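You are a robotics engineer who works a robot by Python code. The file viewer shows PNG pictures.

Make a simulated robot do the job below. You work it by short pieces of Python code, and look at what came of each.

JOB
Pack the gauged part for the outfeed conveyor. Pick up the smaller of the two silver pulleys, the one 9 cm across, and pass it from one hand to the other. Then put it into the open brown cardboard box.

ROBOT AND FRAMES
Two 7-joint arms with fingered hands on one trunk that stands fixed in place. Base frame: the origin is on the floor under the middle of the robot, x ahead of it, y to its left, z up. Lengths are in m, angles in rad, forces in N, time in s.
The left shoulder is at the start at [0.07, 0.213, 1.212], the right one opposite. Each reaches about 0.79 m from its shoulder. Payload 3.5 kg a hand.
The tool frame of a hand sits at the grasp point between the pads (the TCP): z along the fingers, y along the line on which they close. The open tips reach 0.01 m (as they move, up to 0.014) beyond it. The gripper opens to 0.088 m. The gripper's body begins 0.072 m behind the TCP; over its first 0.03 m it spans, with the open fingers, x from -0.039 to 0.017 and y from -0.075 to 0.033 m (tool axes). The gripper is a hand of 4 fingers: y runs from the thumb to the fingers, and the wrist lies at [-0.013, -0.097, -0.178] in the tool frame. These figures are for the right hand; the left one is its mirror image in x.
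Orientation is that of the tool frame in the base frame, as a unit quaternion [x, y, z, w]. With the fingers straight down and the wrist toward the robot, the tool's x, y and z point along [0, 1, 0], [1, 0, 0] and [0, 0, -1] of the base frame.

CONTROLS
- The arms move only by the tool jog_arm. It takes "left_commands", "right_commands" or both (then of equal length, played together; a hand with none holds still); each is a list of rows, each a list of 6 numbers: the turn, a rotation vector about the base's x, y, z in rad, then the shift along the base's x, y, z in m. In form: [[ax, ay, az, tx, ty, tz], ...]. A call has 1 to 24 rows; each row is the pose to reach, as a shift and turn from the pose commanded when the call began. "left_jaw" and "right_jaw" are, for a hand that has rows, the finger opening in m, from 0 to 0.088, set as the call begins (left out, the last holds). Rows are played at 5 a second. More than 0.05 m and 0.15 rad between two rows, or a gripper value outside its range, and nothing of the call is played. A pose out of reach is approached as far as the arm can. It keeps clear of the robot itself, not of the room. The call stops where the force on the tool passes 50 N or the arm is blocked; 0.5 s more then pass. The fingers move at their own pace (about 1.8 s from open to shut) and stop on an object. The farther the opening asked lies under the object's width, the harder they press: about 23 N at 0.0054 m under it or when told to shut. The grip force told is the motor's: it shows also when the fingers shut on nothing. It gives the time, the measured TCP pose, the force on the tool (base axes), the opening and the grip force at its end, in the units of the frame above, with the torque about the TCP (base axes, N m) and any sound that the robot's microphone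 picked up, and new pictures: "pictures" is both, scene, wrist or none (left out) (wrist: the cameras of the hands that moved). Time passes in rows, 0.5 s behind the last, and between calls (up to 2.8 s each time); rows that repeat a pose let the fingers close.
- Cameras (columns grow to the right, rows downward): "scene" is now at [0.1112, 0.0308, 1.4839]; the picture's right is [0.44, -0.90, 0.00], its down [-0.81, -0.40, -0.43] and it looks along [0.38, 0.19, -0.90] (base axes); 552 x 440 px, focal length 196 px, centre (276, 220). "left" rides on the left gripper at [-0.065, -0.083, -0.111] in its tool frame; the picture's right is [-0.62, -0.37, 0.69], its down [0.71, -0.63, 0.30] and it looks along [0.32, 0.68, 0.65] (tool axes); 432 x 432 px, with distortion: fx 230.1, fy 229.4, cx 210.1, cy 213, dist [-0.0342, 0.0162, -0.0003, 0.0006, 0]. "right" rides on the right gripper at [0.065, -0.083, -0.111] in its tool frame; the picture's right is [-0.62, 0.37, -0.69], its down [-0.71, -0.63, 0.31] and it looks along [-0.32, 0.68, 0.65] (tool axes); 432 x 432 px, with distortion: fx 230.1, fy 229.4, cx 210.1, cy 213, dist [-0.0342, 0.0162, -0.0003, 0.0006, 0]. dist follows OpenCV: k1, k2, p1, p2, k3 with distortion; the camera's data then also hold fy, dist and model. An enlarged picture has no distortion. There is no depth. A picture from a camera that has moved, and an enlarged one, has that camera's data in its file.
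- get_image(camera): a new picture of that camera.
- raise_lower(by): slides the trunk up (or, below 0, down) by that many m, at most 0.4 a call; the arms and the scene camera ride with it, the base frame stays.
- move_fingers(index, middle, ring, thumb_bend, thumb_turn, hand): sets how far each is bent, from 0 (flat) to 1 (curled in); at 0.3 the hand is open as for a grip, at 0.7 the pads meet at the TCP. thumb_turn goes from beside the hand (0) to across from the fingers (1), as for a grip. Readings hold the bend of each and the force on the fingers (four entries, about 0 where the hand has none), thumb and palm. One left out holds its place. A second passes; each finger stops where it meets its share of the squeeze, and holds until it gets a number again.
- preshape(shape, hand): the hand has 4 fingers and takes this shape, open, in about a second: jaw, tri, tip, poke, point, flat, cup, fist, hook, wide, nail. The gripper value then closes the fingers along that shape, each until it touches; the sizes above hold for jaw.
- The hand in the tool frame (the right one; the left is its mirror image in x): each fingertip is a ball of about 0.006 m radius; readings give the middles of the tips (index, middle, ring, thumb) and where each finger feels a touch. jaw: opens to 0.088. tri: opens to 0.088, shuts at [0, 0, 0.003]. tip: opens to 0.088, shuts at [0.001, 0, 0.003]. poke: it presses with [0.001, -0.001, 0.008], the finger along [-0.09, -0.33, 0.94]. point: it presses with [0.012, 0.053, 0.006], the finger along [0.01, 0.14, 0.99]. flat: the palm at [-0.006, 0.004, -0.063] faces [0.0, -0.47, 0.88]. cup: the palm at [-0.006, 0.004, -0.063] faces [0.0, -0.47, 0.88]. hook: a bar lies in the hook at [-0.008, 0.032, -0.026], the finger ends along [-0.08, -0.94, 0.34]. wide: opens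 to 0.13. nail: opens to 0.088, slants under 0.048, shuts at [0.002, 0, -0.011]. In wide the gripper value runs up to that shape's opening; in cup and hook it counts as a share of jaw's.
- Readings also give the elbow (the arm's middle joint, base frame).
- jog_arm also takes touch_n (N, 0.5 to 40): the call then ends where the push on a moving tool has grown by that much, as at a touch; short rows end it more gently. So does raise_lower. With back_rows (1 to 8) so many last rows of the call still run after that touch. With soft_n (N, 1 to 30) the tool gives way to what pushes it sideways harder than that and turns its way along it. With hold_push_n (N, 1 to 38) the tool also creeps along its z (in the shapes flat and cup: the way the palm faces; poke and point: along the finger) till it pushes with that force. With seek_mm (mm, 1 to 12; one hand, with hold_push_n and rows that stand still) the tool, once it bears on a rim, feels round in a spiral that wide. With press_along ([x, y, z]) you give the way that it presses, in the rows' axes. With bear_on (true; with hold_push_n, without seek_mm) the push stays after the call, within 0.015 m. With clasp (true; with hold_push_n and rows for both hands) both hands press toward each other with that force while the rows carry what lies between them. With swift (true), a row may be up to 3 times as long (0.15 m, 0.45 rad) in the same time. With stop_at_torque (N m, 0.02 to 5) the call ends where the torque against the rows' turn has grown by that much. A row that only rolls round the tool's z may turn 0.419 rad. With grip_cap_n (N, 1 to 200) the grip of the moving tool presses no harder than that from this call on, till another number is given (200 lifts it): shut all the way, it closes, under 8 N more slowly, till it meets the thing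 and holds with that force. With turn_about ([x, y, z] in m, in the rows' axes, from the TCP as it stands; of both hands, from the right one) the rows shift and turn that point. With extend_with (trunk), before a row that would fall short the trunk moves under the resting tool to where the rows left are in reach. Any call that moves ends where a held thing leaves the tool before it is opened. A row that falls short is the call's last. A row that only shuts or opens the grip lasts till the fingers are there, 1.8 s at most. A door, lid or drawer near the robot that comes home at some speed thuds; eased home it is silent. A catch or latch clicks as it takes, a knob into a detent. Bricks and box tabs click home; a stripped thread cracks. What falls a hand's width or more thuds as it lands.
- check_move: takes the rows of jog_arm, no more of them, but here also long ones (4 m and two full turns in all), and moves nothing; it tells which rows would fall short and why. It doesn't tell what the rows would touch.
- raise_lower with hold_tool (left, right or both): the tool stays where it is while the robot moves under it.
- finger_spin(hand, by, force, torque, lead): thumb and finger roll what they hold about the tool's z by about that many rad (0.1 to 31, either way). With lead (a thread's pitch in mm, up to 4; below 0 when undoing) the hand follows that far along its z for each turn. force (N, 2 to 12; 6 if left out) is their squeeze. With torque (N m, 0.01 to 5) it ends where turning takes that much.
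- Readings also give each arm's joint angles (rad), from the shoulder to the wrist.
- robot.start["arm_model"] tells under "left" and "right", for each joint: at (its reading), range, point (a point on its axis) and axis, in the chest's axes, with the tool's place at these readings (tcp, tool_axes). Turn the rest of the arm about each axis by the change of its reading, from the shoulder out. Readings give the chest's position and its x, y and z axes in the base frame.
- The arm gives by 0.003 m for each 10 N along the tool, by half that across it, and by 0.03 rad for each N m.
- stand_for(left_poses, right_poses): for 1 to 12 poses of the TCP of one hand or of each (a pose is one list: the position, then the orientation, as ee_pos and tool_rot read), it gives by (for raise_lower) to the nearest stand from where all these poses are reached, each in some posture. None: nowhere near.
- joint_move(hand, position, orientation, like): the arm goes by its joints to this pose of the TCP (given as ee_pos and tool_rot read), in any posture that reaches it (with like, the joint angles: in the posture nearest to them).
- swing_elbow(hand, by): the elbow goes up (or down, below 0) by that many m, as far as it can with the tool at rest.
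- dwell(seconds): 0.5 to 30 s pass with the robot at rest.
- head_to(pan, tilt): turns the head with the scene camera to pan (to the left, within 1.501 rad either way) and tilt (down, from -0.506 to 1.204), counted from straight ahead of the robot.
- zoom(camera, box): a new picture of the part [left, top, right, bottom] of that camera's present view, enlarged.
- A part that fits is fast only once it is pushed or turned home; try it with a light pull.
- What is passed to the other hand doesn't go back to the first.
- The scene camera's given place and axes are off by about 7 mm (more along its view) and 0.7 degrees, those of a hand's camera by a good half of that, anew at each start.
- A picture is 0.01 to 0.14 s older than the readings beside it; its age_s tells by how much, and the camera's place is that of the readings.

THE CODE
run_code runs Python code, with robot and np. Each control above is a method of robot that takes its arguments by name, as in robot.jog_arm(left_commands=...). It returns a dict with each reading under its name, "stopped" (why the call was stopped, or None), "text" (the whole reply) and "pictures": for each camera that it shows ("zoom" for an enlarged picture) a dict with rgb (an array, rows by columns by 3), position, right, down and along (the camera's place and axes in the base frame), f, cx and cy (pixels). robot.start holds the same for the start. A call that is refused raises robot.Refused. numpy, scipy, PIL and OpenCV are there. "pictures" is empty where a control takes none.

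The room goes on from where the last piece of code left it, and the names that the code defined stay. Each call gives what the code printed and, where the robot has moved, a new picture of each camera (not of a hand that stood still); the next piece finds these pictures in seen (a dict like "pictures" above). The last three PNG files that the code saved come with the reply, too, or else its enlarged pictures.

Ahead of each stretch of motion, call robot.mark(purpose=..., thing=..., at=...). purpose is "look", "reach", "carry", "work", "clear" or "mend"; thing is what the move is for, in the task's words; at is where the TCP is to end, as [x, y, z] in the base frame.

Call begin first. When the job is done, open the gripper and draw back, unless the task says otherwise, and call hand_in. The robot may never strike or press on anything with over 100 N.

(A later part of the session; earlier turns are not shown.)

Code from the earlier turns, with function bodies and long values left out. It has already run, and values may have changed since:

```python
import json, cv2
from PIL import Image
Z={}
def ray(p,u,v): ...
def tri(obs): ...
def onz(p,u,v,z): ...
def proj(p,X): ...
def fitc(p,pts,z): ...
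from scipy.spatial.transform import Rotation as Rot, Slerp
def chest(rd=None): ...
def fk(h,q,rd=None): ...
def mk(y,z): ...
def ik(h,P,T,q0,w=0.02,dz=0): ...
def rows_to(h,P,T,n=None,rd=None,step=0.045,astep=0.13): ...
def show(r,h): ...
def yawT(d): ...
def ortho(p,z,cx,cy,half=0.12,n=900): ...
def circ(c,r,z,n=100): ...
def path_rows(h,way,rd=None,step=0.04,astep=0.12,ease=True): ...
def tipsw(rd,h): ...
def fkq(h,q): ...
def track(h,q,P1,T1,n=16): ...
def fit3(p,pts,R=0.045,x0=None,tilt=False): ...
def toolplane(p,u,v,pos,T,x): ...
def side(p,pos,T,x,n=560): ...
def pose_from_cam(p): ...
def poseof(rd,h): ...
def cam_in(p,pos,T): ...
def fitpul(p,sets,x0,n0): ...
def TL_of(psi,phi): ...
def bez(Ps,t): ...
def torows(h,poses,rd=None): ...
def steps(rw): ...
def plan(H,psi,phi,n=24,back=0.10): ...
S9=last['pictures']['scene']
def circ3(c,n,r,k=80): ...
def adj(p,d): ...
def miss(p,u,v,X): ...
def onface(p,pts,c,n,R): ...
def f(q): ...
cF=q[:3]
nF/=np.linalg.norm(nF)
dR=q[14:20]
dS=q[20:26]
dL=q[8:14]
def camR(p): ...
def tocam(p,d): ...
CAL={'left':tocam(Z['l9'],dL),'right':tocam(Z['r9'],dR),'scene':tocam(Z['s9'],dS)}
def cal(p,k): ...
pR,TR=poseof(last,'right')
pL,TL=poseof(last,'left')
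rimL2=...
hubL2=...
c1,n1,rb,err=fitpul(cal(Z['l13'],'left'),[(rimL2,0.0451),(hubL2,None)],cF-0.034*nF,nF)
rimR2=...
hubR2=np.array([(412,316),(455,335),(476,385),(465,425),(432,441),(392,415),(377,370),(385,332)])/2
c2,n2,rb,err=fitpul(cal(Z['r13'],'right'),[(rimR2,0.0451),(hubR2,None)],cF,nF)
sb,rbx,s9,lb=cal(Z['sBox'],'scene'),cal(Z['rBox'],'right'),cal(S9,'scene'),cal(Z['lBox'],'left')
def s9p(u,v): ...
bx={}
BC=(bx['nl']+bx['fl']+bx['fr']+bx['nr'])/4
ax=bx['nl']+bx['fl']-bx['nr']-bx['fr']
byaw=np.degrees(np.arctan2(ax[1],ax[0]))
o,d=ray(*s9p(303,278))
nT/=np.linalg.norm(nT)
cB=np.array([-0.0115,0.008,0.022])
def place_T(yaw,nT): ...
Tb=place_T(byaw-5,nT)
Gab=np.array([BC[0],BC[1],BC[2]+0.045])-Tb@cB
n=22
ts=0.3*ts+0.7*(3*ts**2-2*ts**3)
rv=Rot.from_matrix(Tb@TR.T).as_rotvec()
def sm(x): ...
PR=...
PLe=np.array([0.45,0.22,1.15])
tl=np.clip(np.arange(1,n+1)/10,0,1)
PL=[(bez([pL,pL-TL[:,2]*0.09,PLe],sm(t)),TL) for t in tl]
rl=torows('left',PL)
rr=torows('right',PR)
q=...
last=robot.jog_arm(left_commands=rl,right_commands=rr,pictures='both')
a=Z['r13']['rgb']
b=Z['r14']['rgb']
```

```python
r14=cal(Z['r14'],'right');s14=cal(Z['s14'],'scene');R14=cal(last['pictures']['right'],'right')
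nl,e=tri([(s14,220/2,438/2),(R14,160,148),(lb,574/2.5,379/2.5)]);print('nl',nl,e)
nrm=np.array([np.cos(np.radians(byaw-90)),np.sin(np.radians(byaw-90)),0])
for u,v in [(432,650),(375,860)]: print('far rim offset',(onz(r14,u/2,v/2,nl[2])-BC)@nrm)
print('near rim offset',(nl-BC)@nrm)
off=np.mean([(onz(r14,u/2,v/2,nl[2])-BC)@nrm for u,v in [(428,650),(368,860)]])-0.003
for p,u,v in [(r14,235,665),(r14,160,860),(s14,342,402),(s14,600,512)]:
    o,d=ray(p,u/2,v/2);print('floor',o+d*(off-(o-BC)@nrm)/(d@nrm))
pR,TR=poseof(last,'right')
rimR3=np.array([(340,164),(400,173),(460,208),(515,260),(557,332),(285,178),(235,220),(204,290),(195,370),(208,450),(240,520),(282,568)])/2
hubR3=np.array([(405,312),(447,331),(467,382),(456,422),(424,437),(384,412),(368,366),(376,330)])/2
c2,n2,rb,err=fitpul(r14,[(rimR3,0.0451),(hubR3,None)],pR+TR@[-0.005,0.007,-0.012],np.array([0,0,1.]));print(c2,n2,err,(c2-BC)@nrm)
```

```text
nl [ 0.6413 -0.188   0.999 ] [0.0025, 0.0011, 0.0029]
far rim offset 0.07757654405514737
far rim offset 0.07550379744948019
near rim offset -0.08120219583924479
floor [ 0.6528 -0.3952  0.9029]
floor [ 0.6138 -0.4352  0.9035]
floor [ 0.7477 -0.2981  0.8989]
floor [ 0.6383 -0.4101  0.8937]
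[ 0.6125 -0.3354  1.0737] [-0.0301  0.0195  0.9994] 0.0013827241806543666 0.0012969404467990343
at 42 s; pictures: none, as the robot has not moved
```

```python
robot.mark(purpose='carry',thing='the smaller silver pulley, into the open brown cardboard box',at=[0.601,-0.333,0.925])
rvl=Rot.align_vectors([[0,0,1]],[n2])[0].as_rotvec()*0.5
rw=[list(map(float,np.r_[rvl*f,-0.0015*f,0.0015*f,-0.122*f])) for f in (0.05,0.17,0.35,0.55,0.74,0.89,0.97,1)]
last=robot.jog_arm(right_commands=rw);show(last,'right')
if last['stopped'] is None:
    last=robot.jog_arm(right_commands=[[0,0,0,0,0,-0.003*k] for k in range(1,12)],touch_n=3,pictures='both');show(last,'right');print(last.get('right_touch'))
Z['s15']=robot.zoom(camera='scene',box=[280,195,390,285])['pictures']['zoom']
Image.fromarray(Z['s15']['rgb']).resize((1104,880),Image.LANCZOS).save('s10.png')
```

```text
right pos [0.6007, -0.3327, 0.9434] rot [0.414, 0.907, 0.035, -0.07] F [0.6, -0.6, -5.4] M [0.02, 0.09, 0.01] w 0.0861 grip 17.9 
  q [1.861, 0.791, 0.679, 1.089, 0.264, -0.721, -1.44] elbow [0.2867, -0.4099, 1.2522] ff [4.0, 7.1, 6.5, 0.1, 17.7, 0.1] 
  tips [[0.0067, 0.0607, -0.003], [-0.0096, 0.0585, 0.0001], [-0.0251, 0.0559, -0.0022], [-0.0105, -0.0378, 0.0029]] stopped None t 43.9 chest [0.0052, -0.001, 1.2113]
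right pos [0.5995, -0.3323, 0.9324] rot [0.414, 0.907, 0.032, -0.07] F [0.3, 0.3, -4.3] M [-0.01, 0.06, -0.01] w 0.0861 grip 17.9 
  q [1.834, 0.787, 0.679, 1.08, 0.244, -0.714, -1.438] elbow [0.2866, -0.4098, 1.2465] ff [4.3, 7.1, 6.8, 0.0, 17.6, 0.0] 
  tips [[0.0067, 0.0607, -0.003], [-0.0096, 0.0585, 0.0001], [-0.0251, 0.0559, -0.0022], [-0.0105, -0.0378, 0.0029]] stopped stopped in row 6 (right hand): the force on the tool changed by as much as was asked; the commanded pose now lies on the row's line, as far along as the tool got t 45.5 chest [0.0051, -0.0008, 1.2112]
[[0.0061, 0.0533, -0.0093], [-0.0099, 0.0552, -0.0001], [-0.0228, 0.0522, -0.0022], [-0.0105, -0.0351, -0.0005]]
at 46 s; pictures: scene, right, s10.png
```

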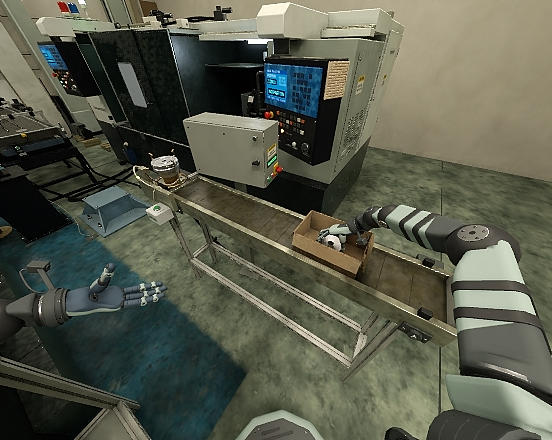

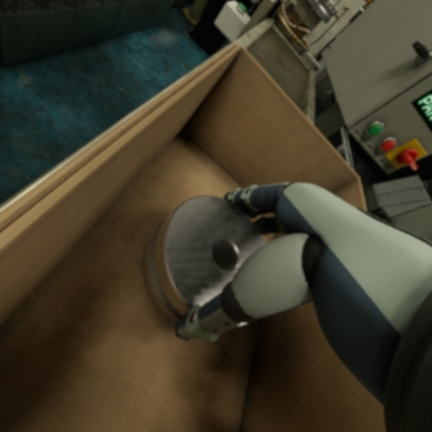

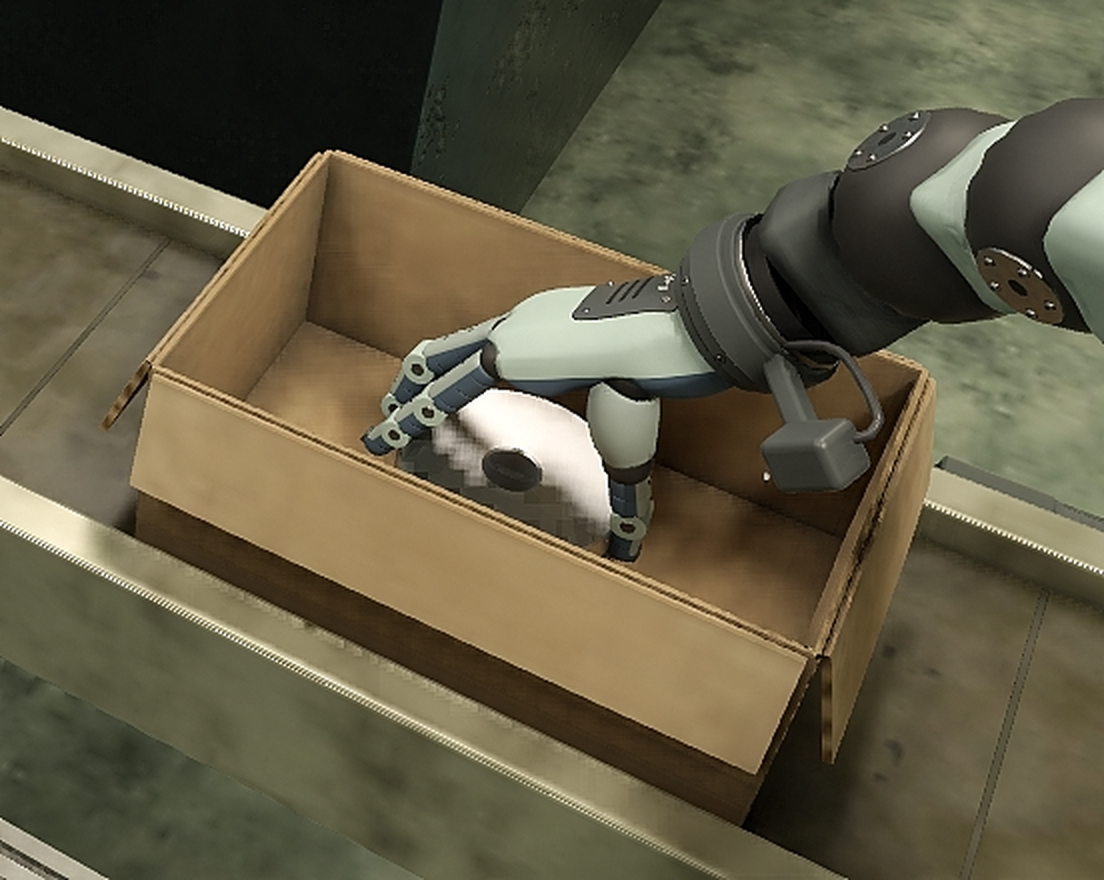

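```python
last=robot.jog_arm(right_commands=[[0,0,0,0,0,-0.002]]);show(last,'right')
```

```text
right pos [0.5997, -0.3323, 0.932] rot [0.414, 0.907, 0.032, -0.069] F [1.0, -0.6, -2.3] M [-0.1, 0.15, 0.03] w 0.0862 grip 18.0 
  q [1.831, 0.785, 0.681, 1.077, 0.243, -0.714, -1.438] elbow [0.2888, -0.4065, 1.2457] ff [4.5, 6.8, 6.9, 0.0, 17.7, 0.0] 
  tips [[0.0067, 0.0607, -0.003], [-0.0096, 0.0585, 0.0001], [-0.0251, 0.0559, -0.0022], [-0.0094, -0.0381, 0.003]] stopped None t 46.2 chest [0.0043, -0.0006, 1.2116]
at 46 s; pictures: scene
```

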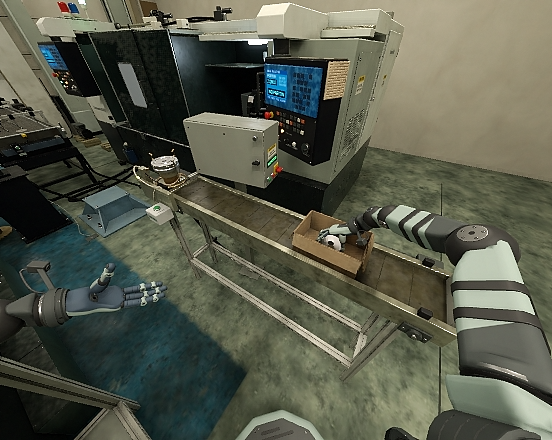

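```python
End=np.array([0.50,-0.33,1.19])
robot.mark(purpose='clear',thing='the smaller silver pulley in the open brown cardboard box',at=list(map(float,End)))
last=robot.move_fingers(index=0.12,middle=0.14,ring=0.12,thumb_bend=0.1,hand='right');show(last,'right')
if max(last['right_finger forces'])<1:
    pR,TR=poseof(last,'right');n=12;ts=np.arange(1,n+1)/n;ts=0.3*ts+0.7*(3*ts**2-2*ts**3)
    PR=[(bez([pR,pR+[0,0,0.12],pR+[0,0,0.22],End],t),TR) for t in ts]
    rr=torows('right',PR);print(steps(rr),robot.check_move(right_commands=rr)['text'])
    last=robot.jog_arm(right_commands=rr,pictures='both');show(last,'right')
Z['s16']=robot.zoom(camera='scene',box=[280,195,390,285])['pictures']['zoom']
Image.fromarray(Z['s16']['rgb']).resize((1104,880),Image.LANCZOS).save('s10.png')
```

```text
right pos [0.5998, -0.3318, 0.9298] rot [0.414, 0.907, 0.035, -0.068] F [0.7, -0.3, -0.1] M [0.0, 0.02, -0.01] w 0.1173 grip 0.0 
  q [1.82, 0.785, 0.684, 1.072, 0.234, -0.712, -1.438] elbow [0.2927, -0.4108, 1.2431] ff [0.1, 0.0, 0.1, 0.0, 0.0, 0.0] 
  tips [[0.0077, 0.0698, -0.0088], [-0.0091, 0.0717, -0.0024], [-0.0245, 0.0702, -0.0093], [-0.0134, -0.0611, -0.0065]] stopped None t 47.9 chest [0.004, -0.0004, 1.2116]
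(np.float64(0.03292187820430268), np.float64(0.0)) every row is in reach
right fingertips at the last pose, as now bent (base frame): [[0.549, -0.28, 1.201], [0.561, -0.291, 1.193], [0.571, -0.305, 1.197], [0.463, -0.381, 1.194]]
right pos [0.5008, -0.3296, 1.1905] rot [0.414, 0.907, 0.034, -0.067] F [-0.6, -0.7, 0.2] M [0.0, 0.0, 0.0] w 0.1173 grip 0.0 
  q [2.74, 0.897, 0.48, 1.494, 0.754, -0.89, -1.419] elbow [0.1701, -0.4318, 1.3846] ff [0.0, 0.0, 0.0, 0.1, 0.0, 0.1] 
  tips [[0.0077, 0.0698, -0.0088], [-0.0091, 0.0717, -0.0024], [-0.0245, 0.0702, -0.0093], [-0.0134, -0.0611, -0.0065]] stopped None t 50.8 chest [0.0031, 0.0014, 1.2125]
at 51 s; pictures: scene, right, s10.png
```

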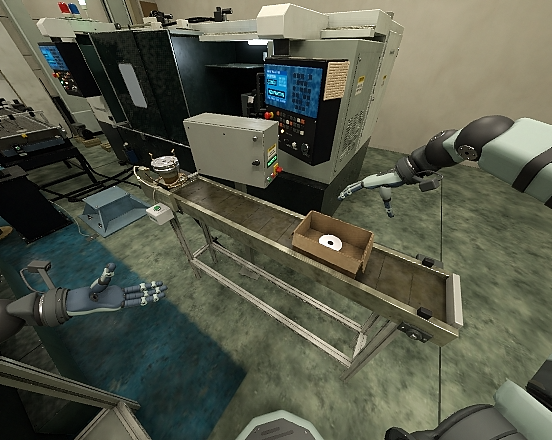

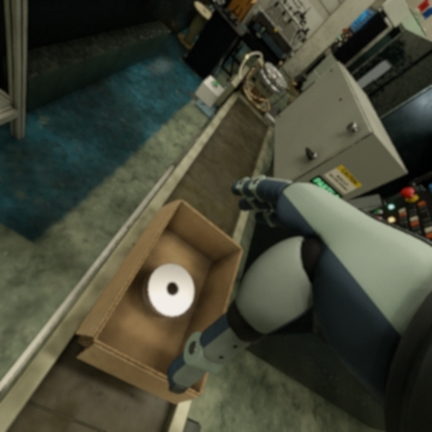

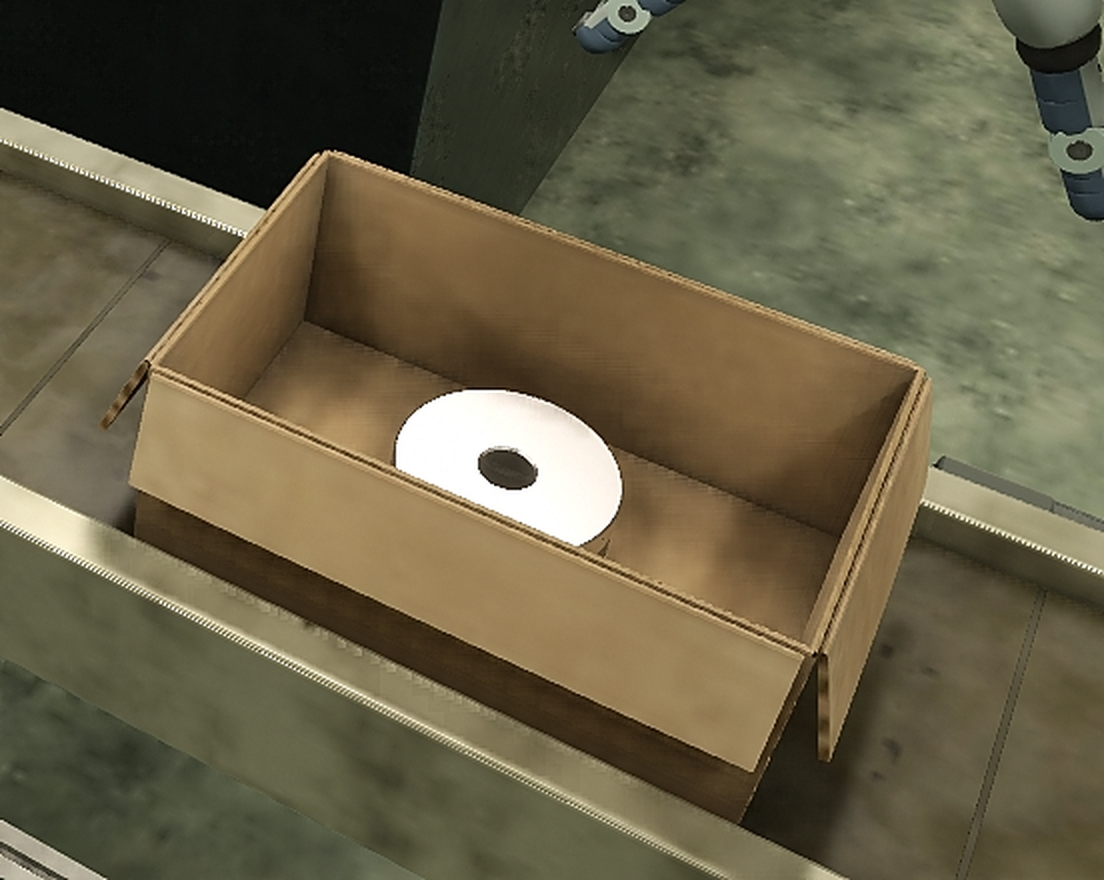

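Request:
hand_in()

```text
Handed in.
```

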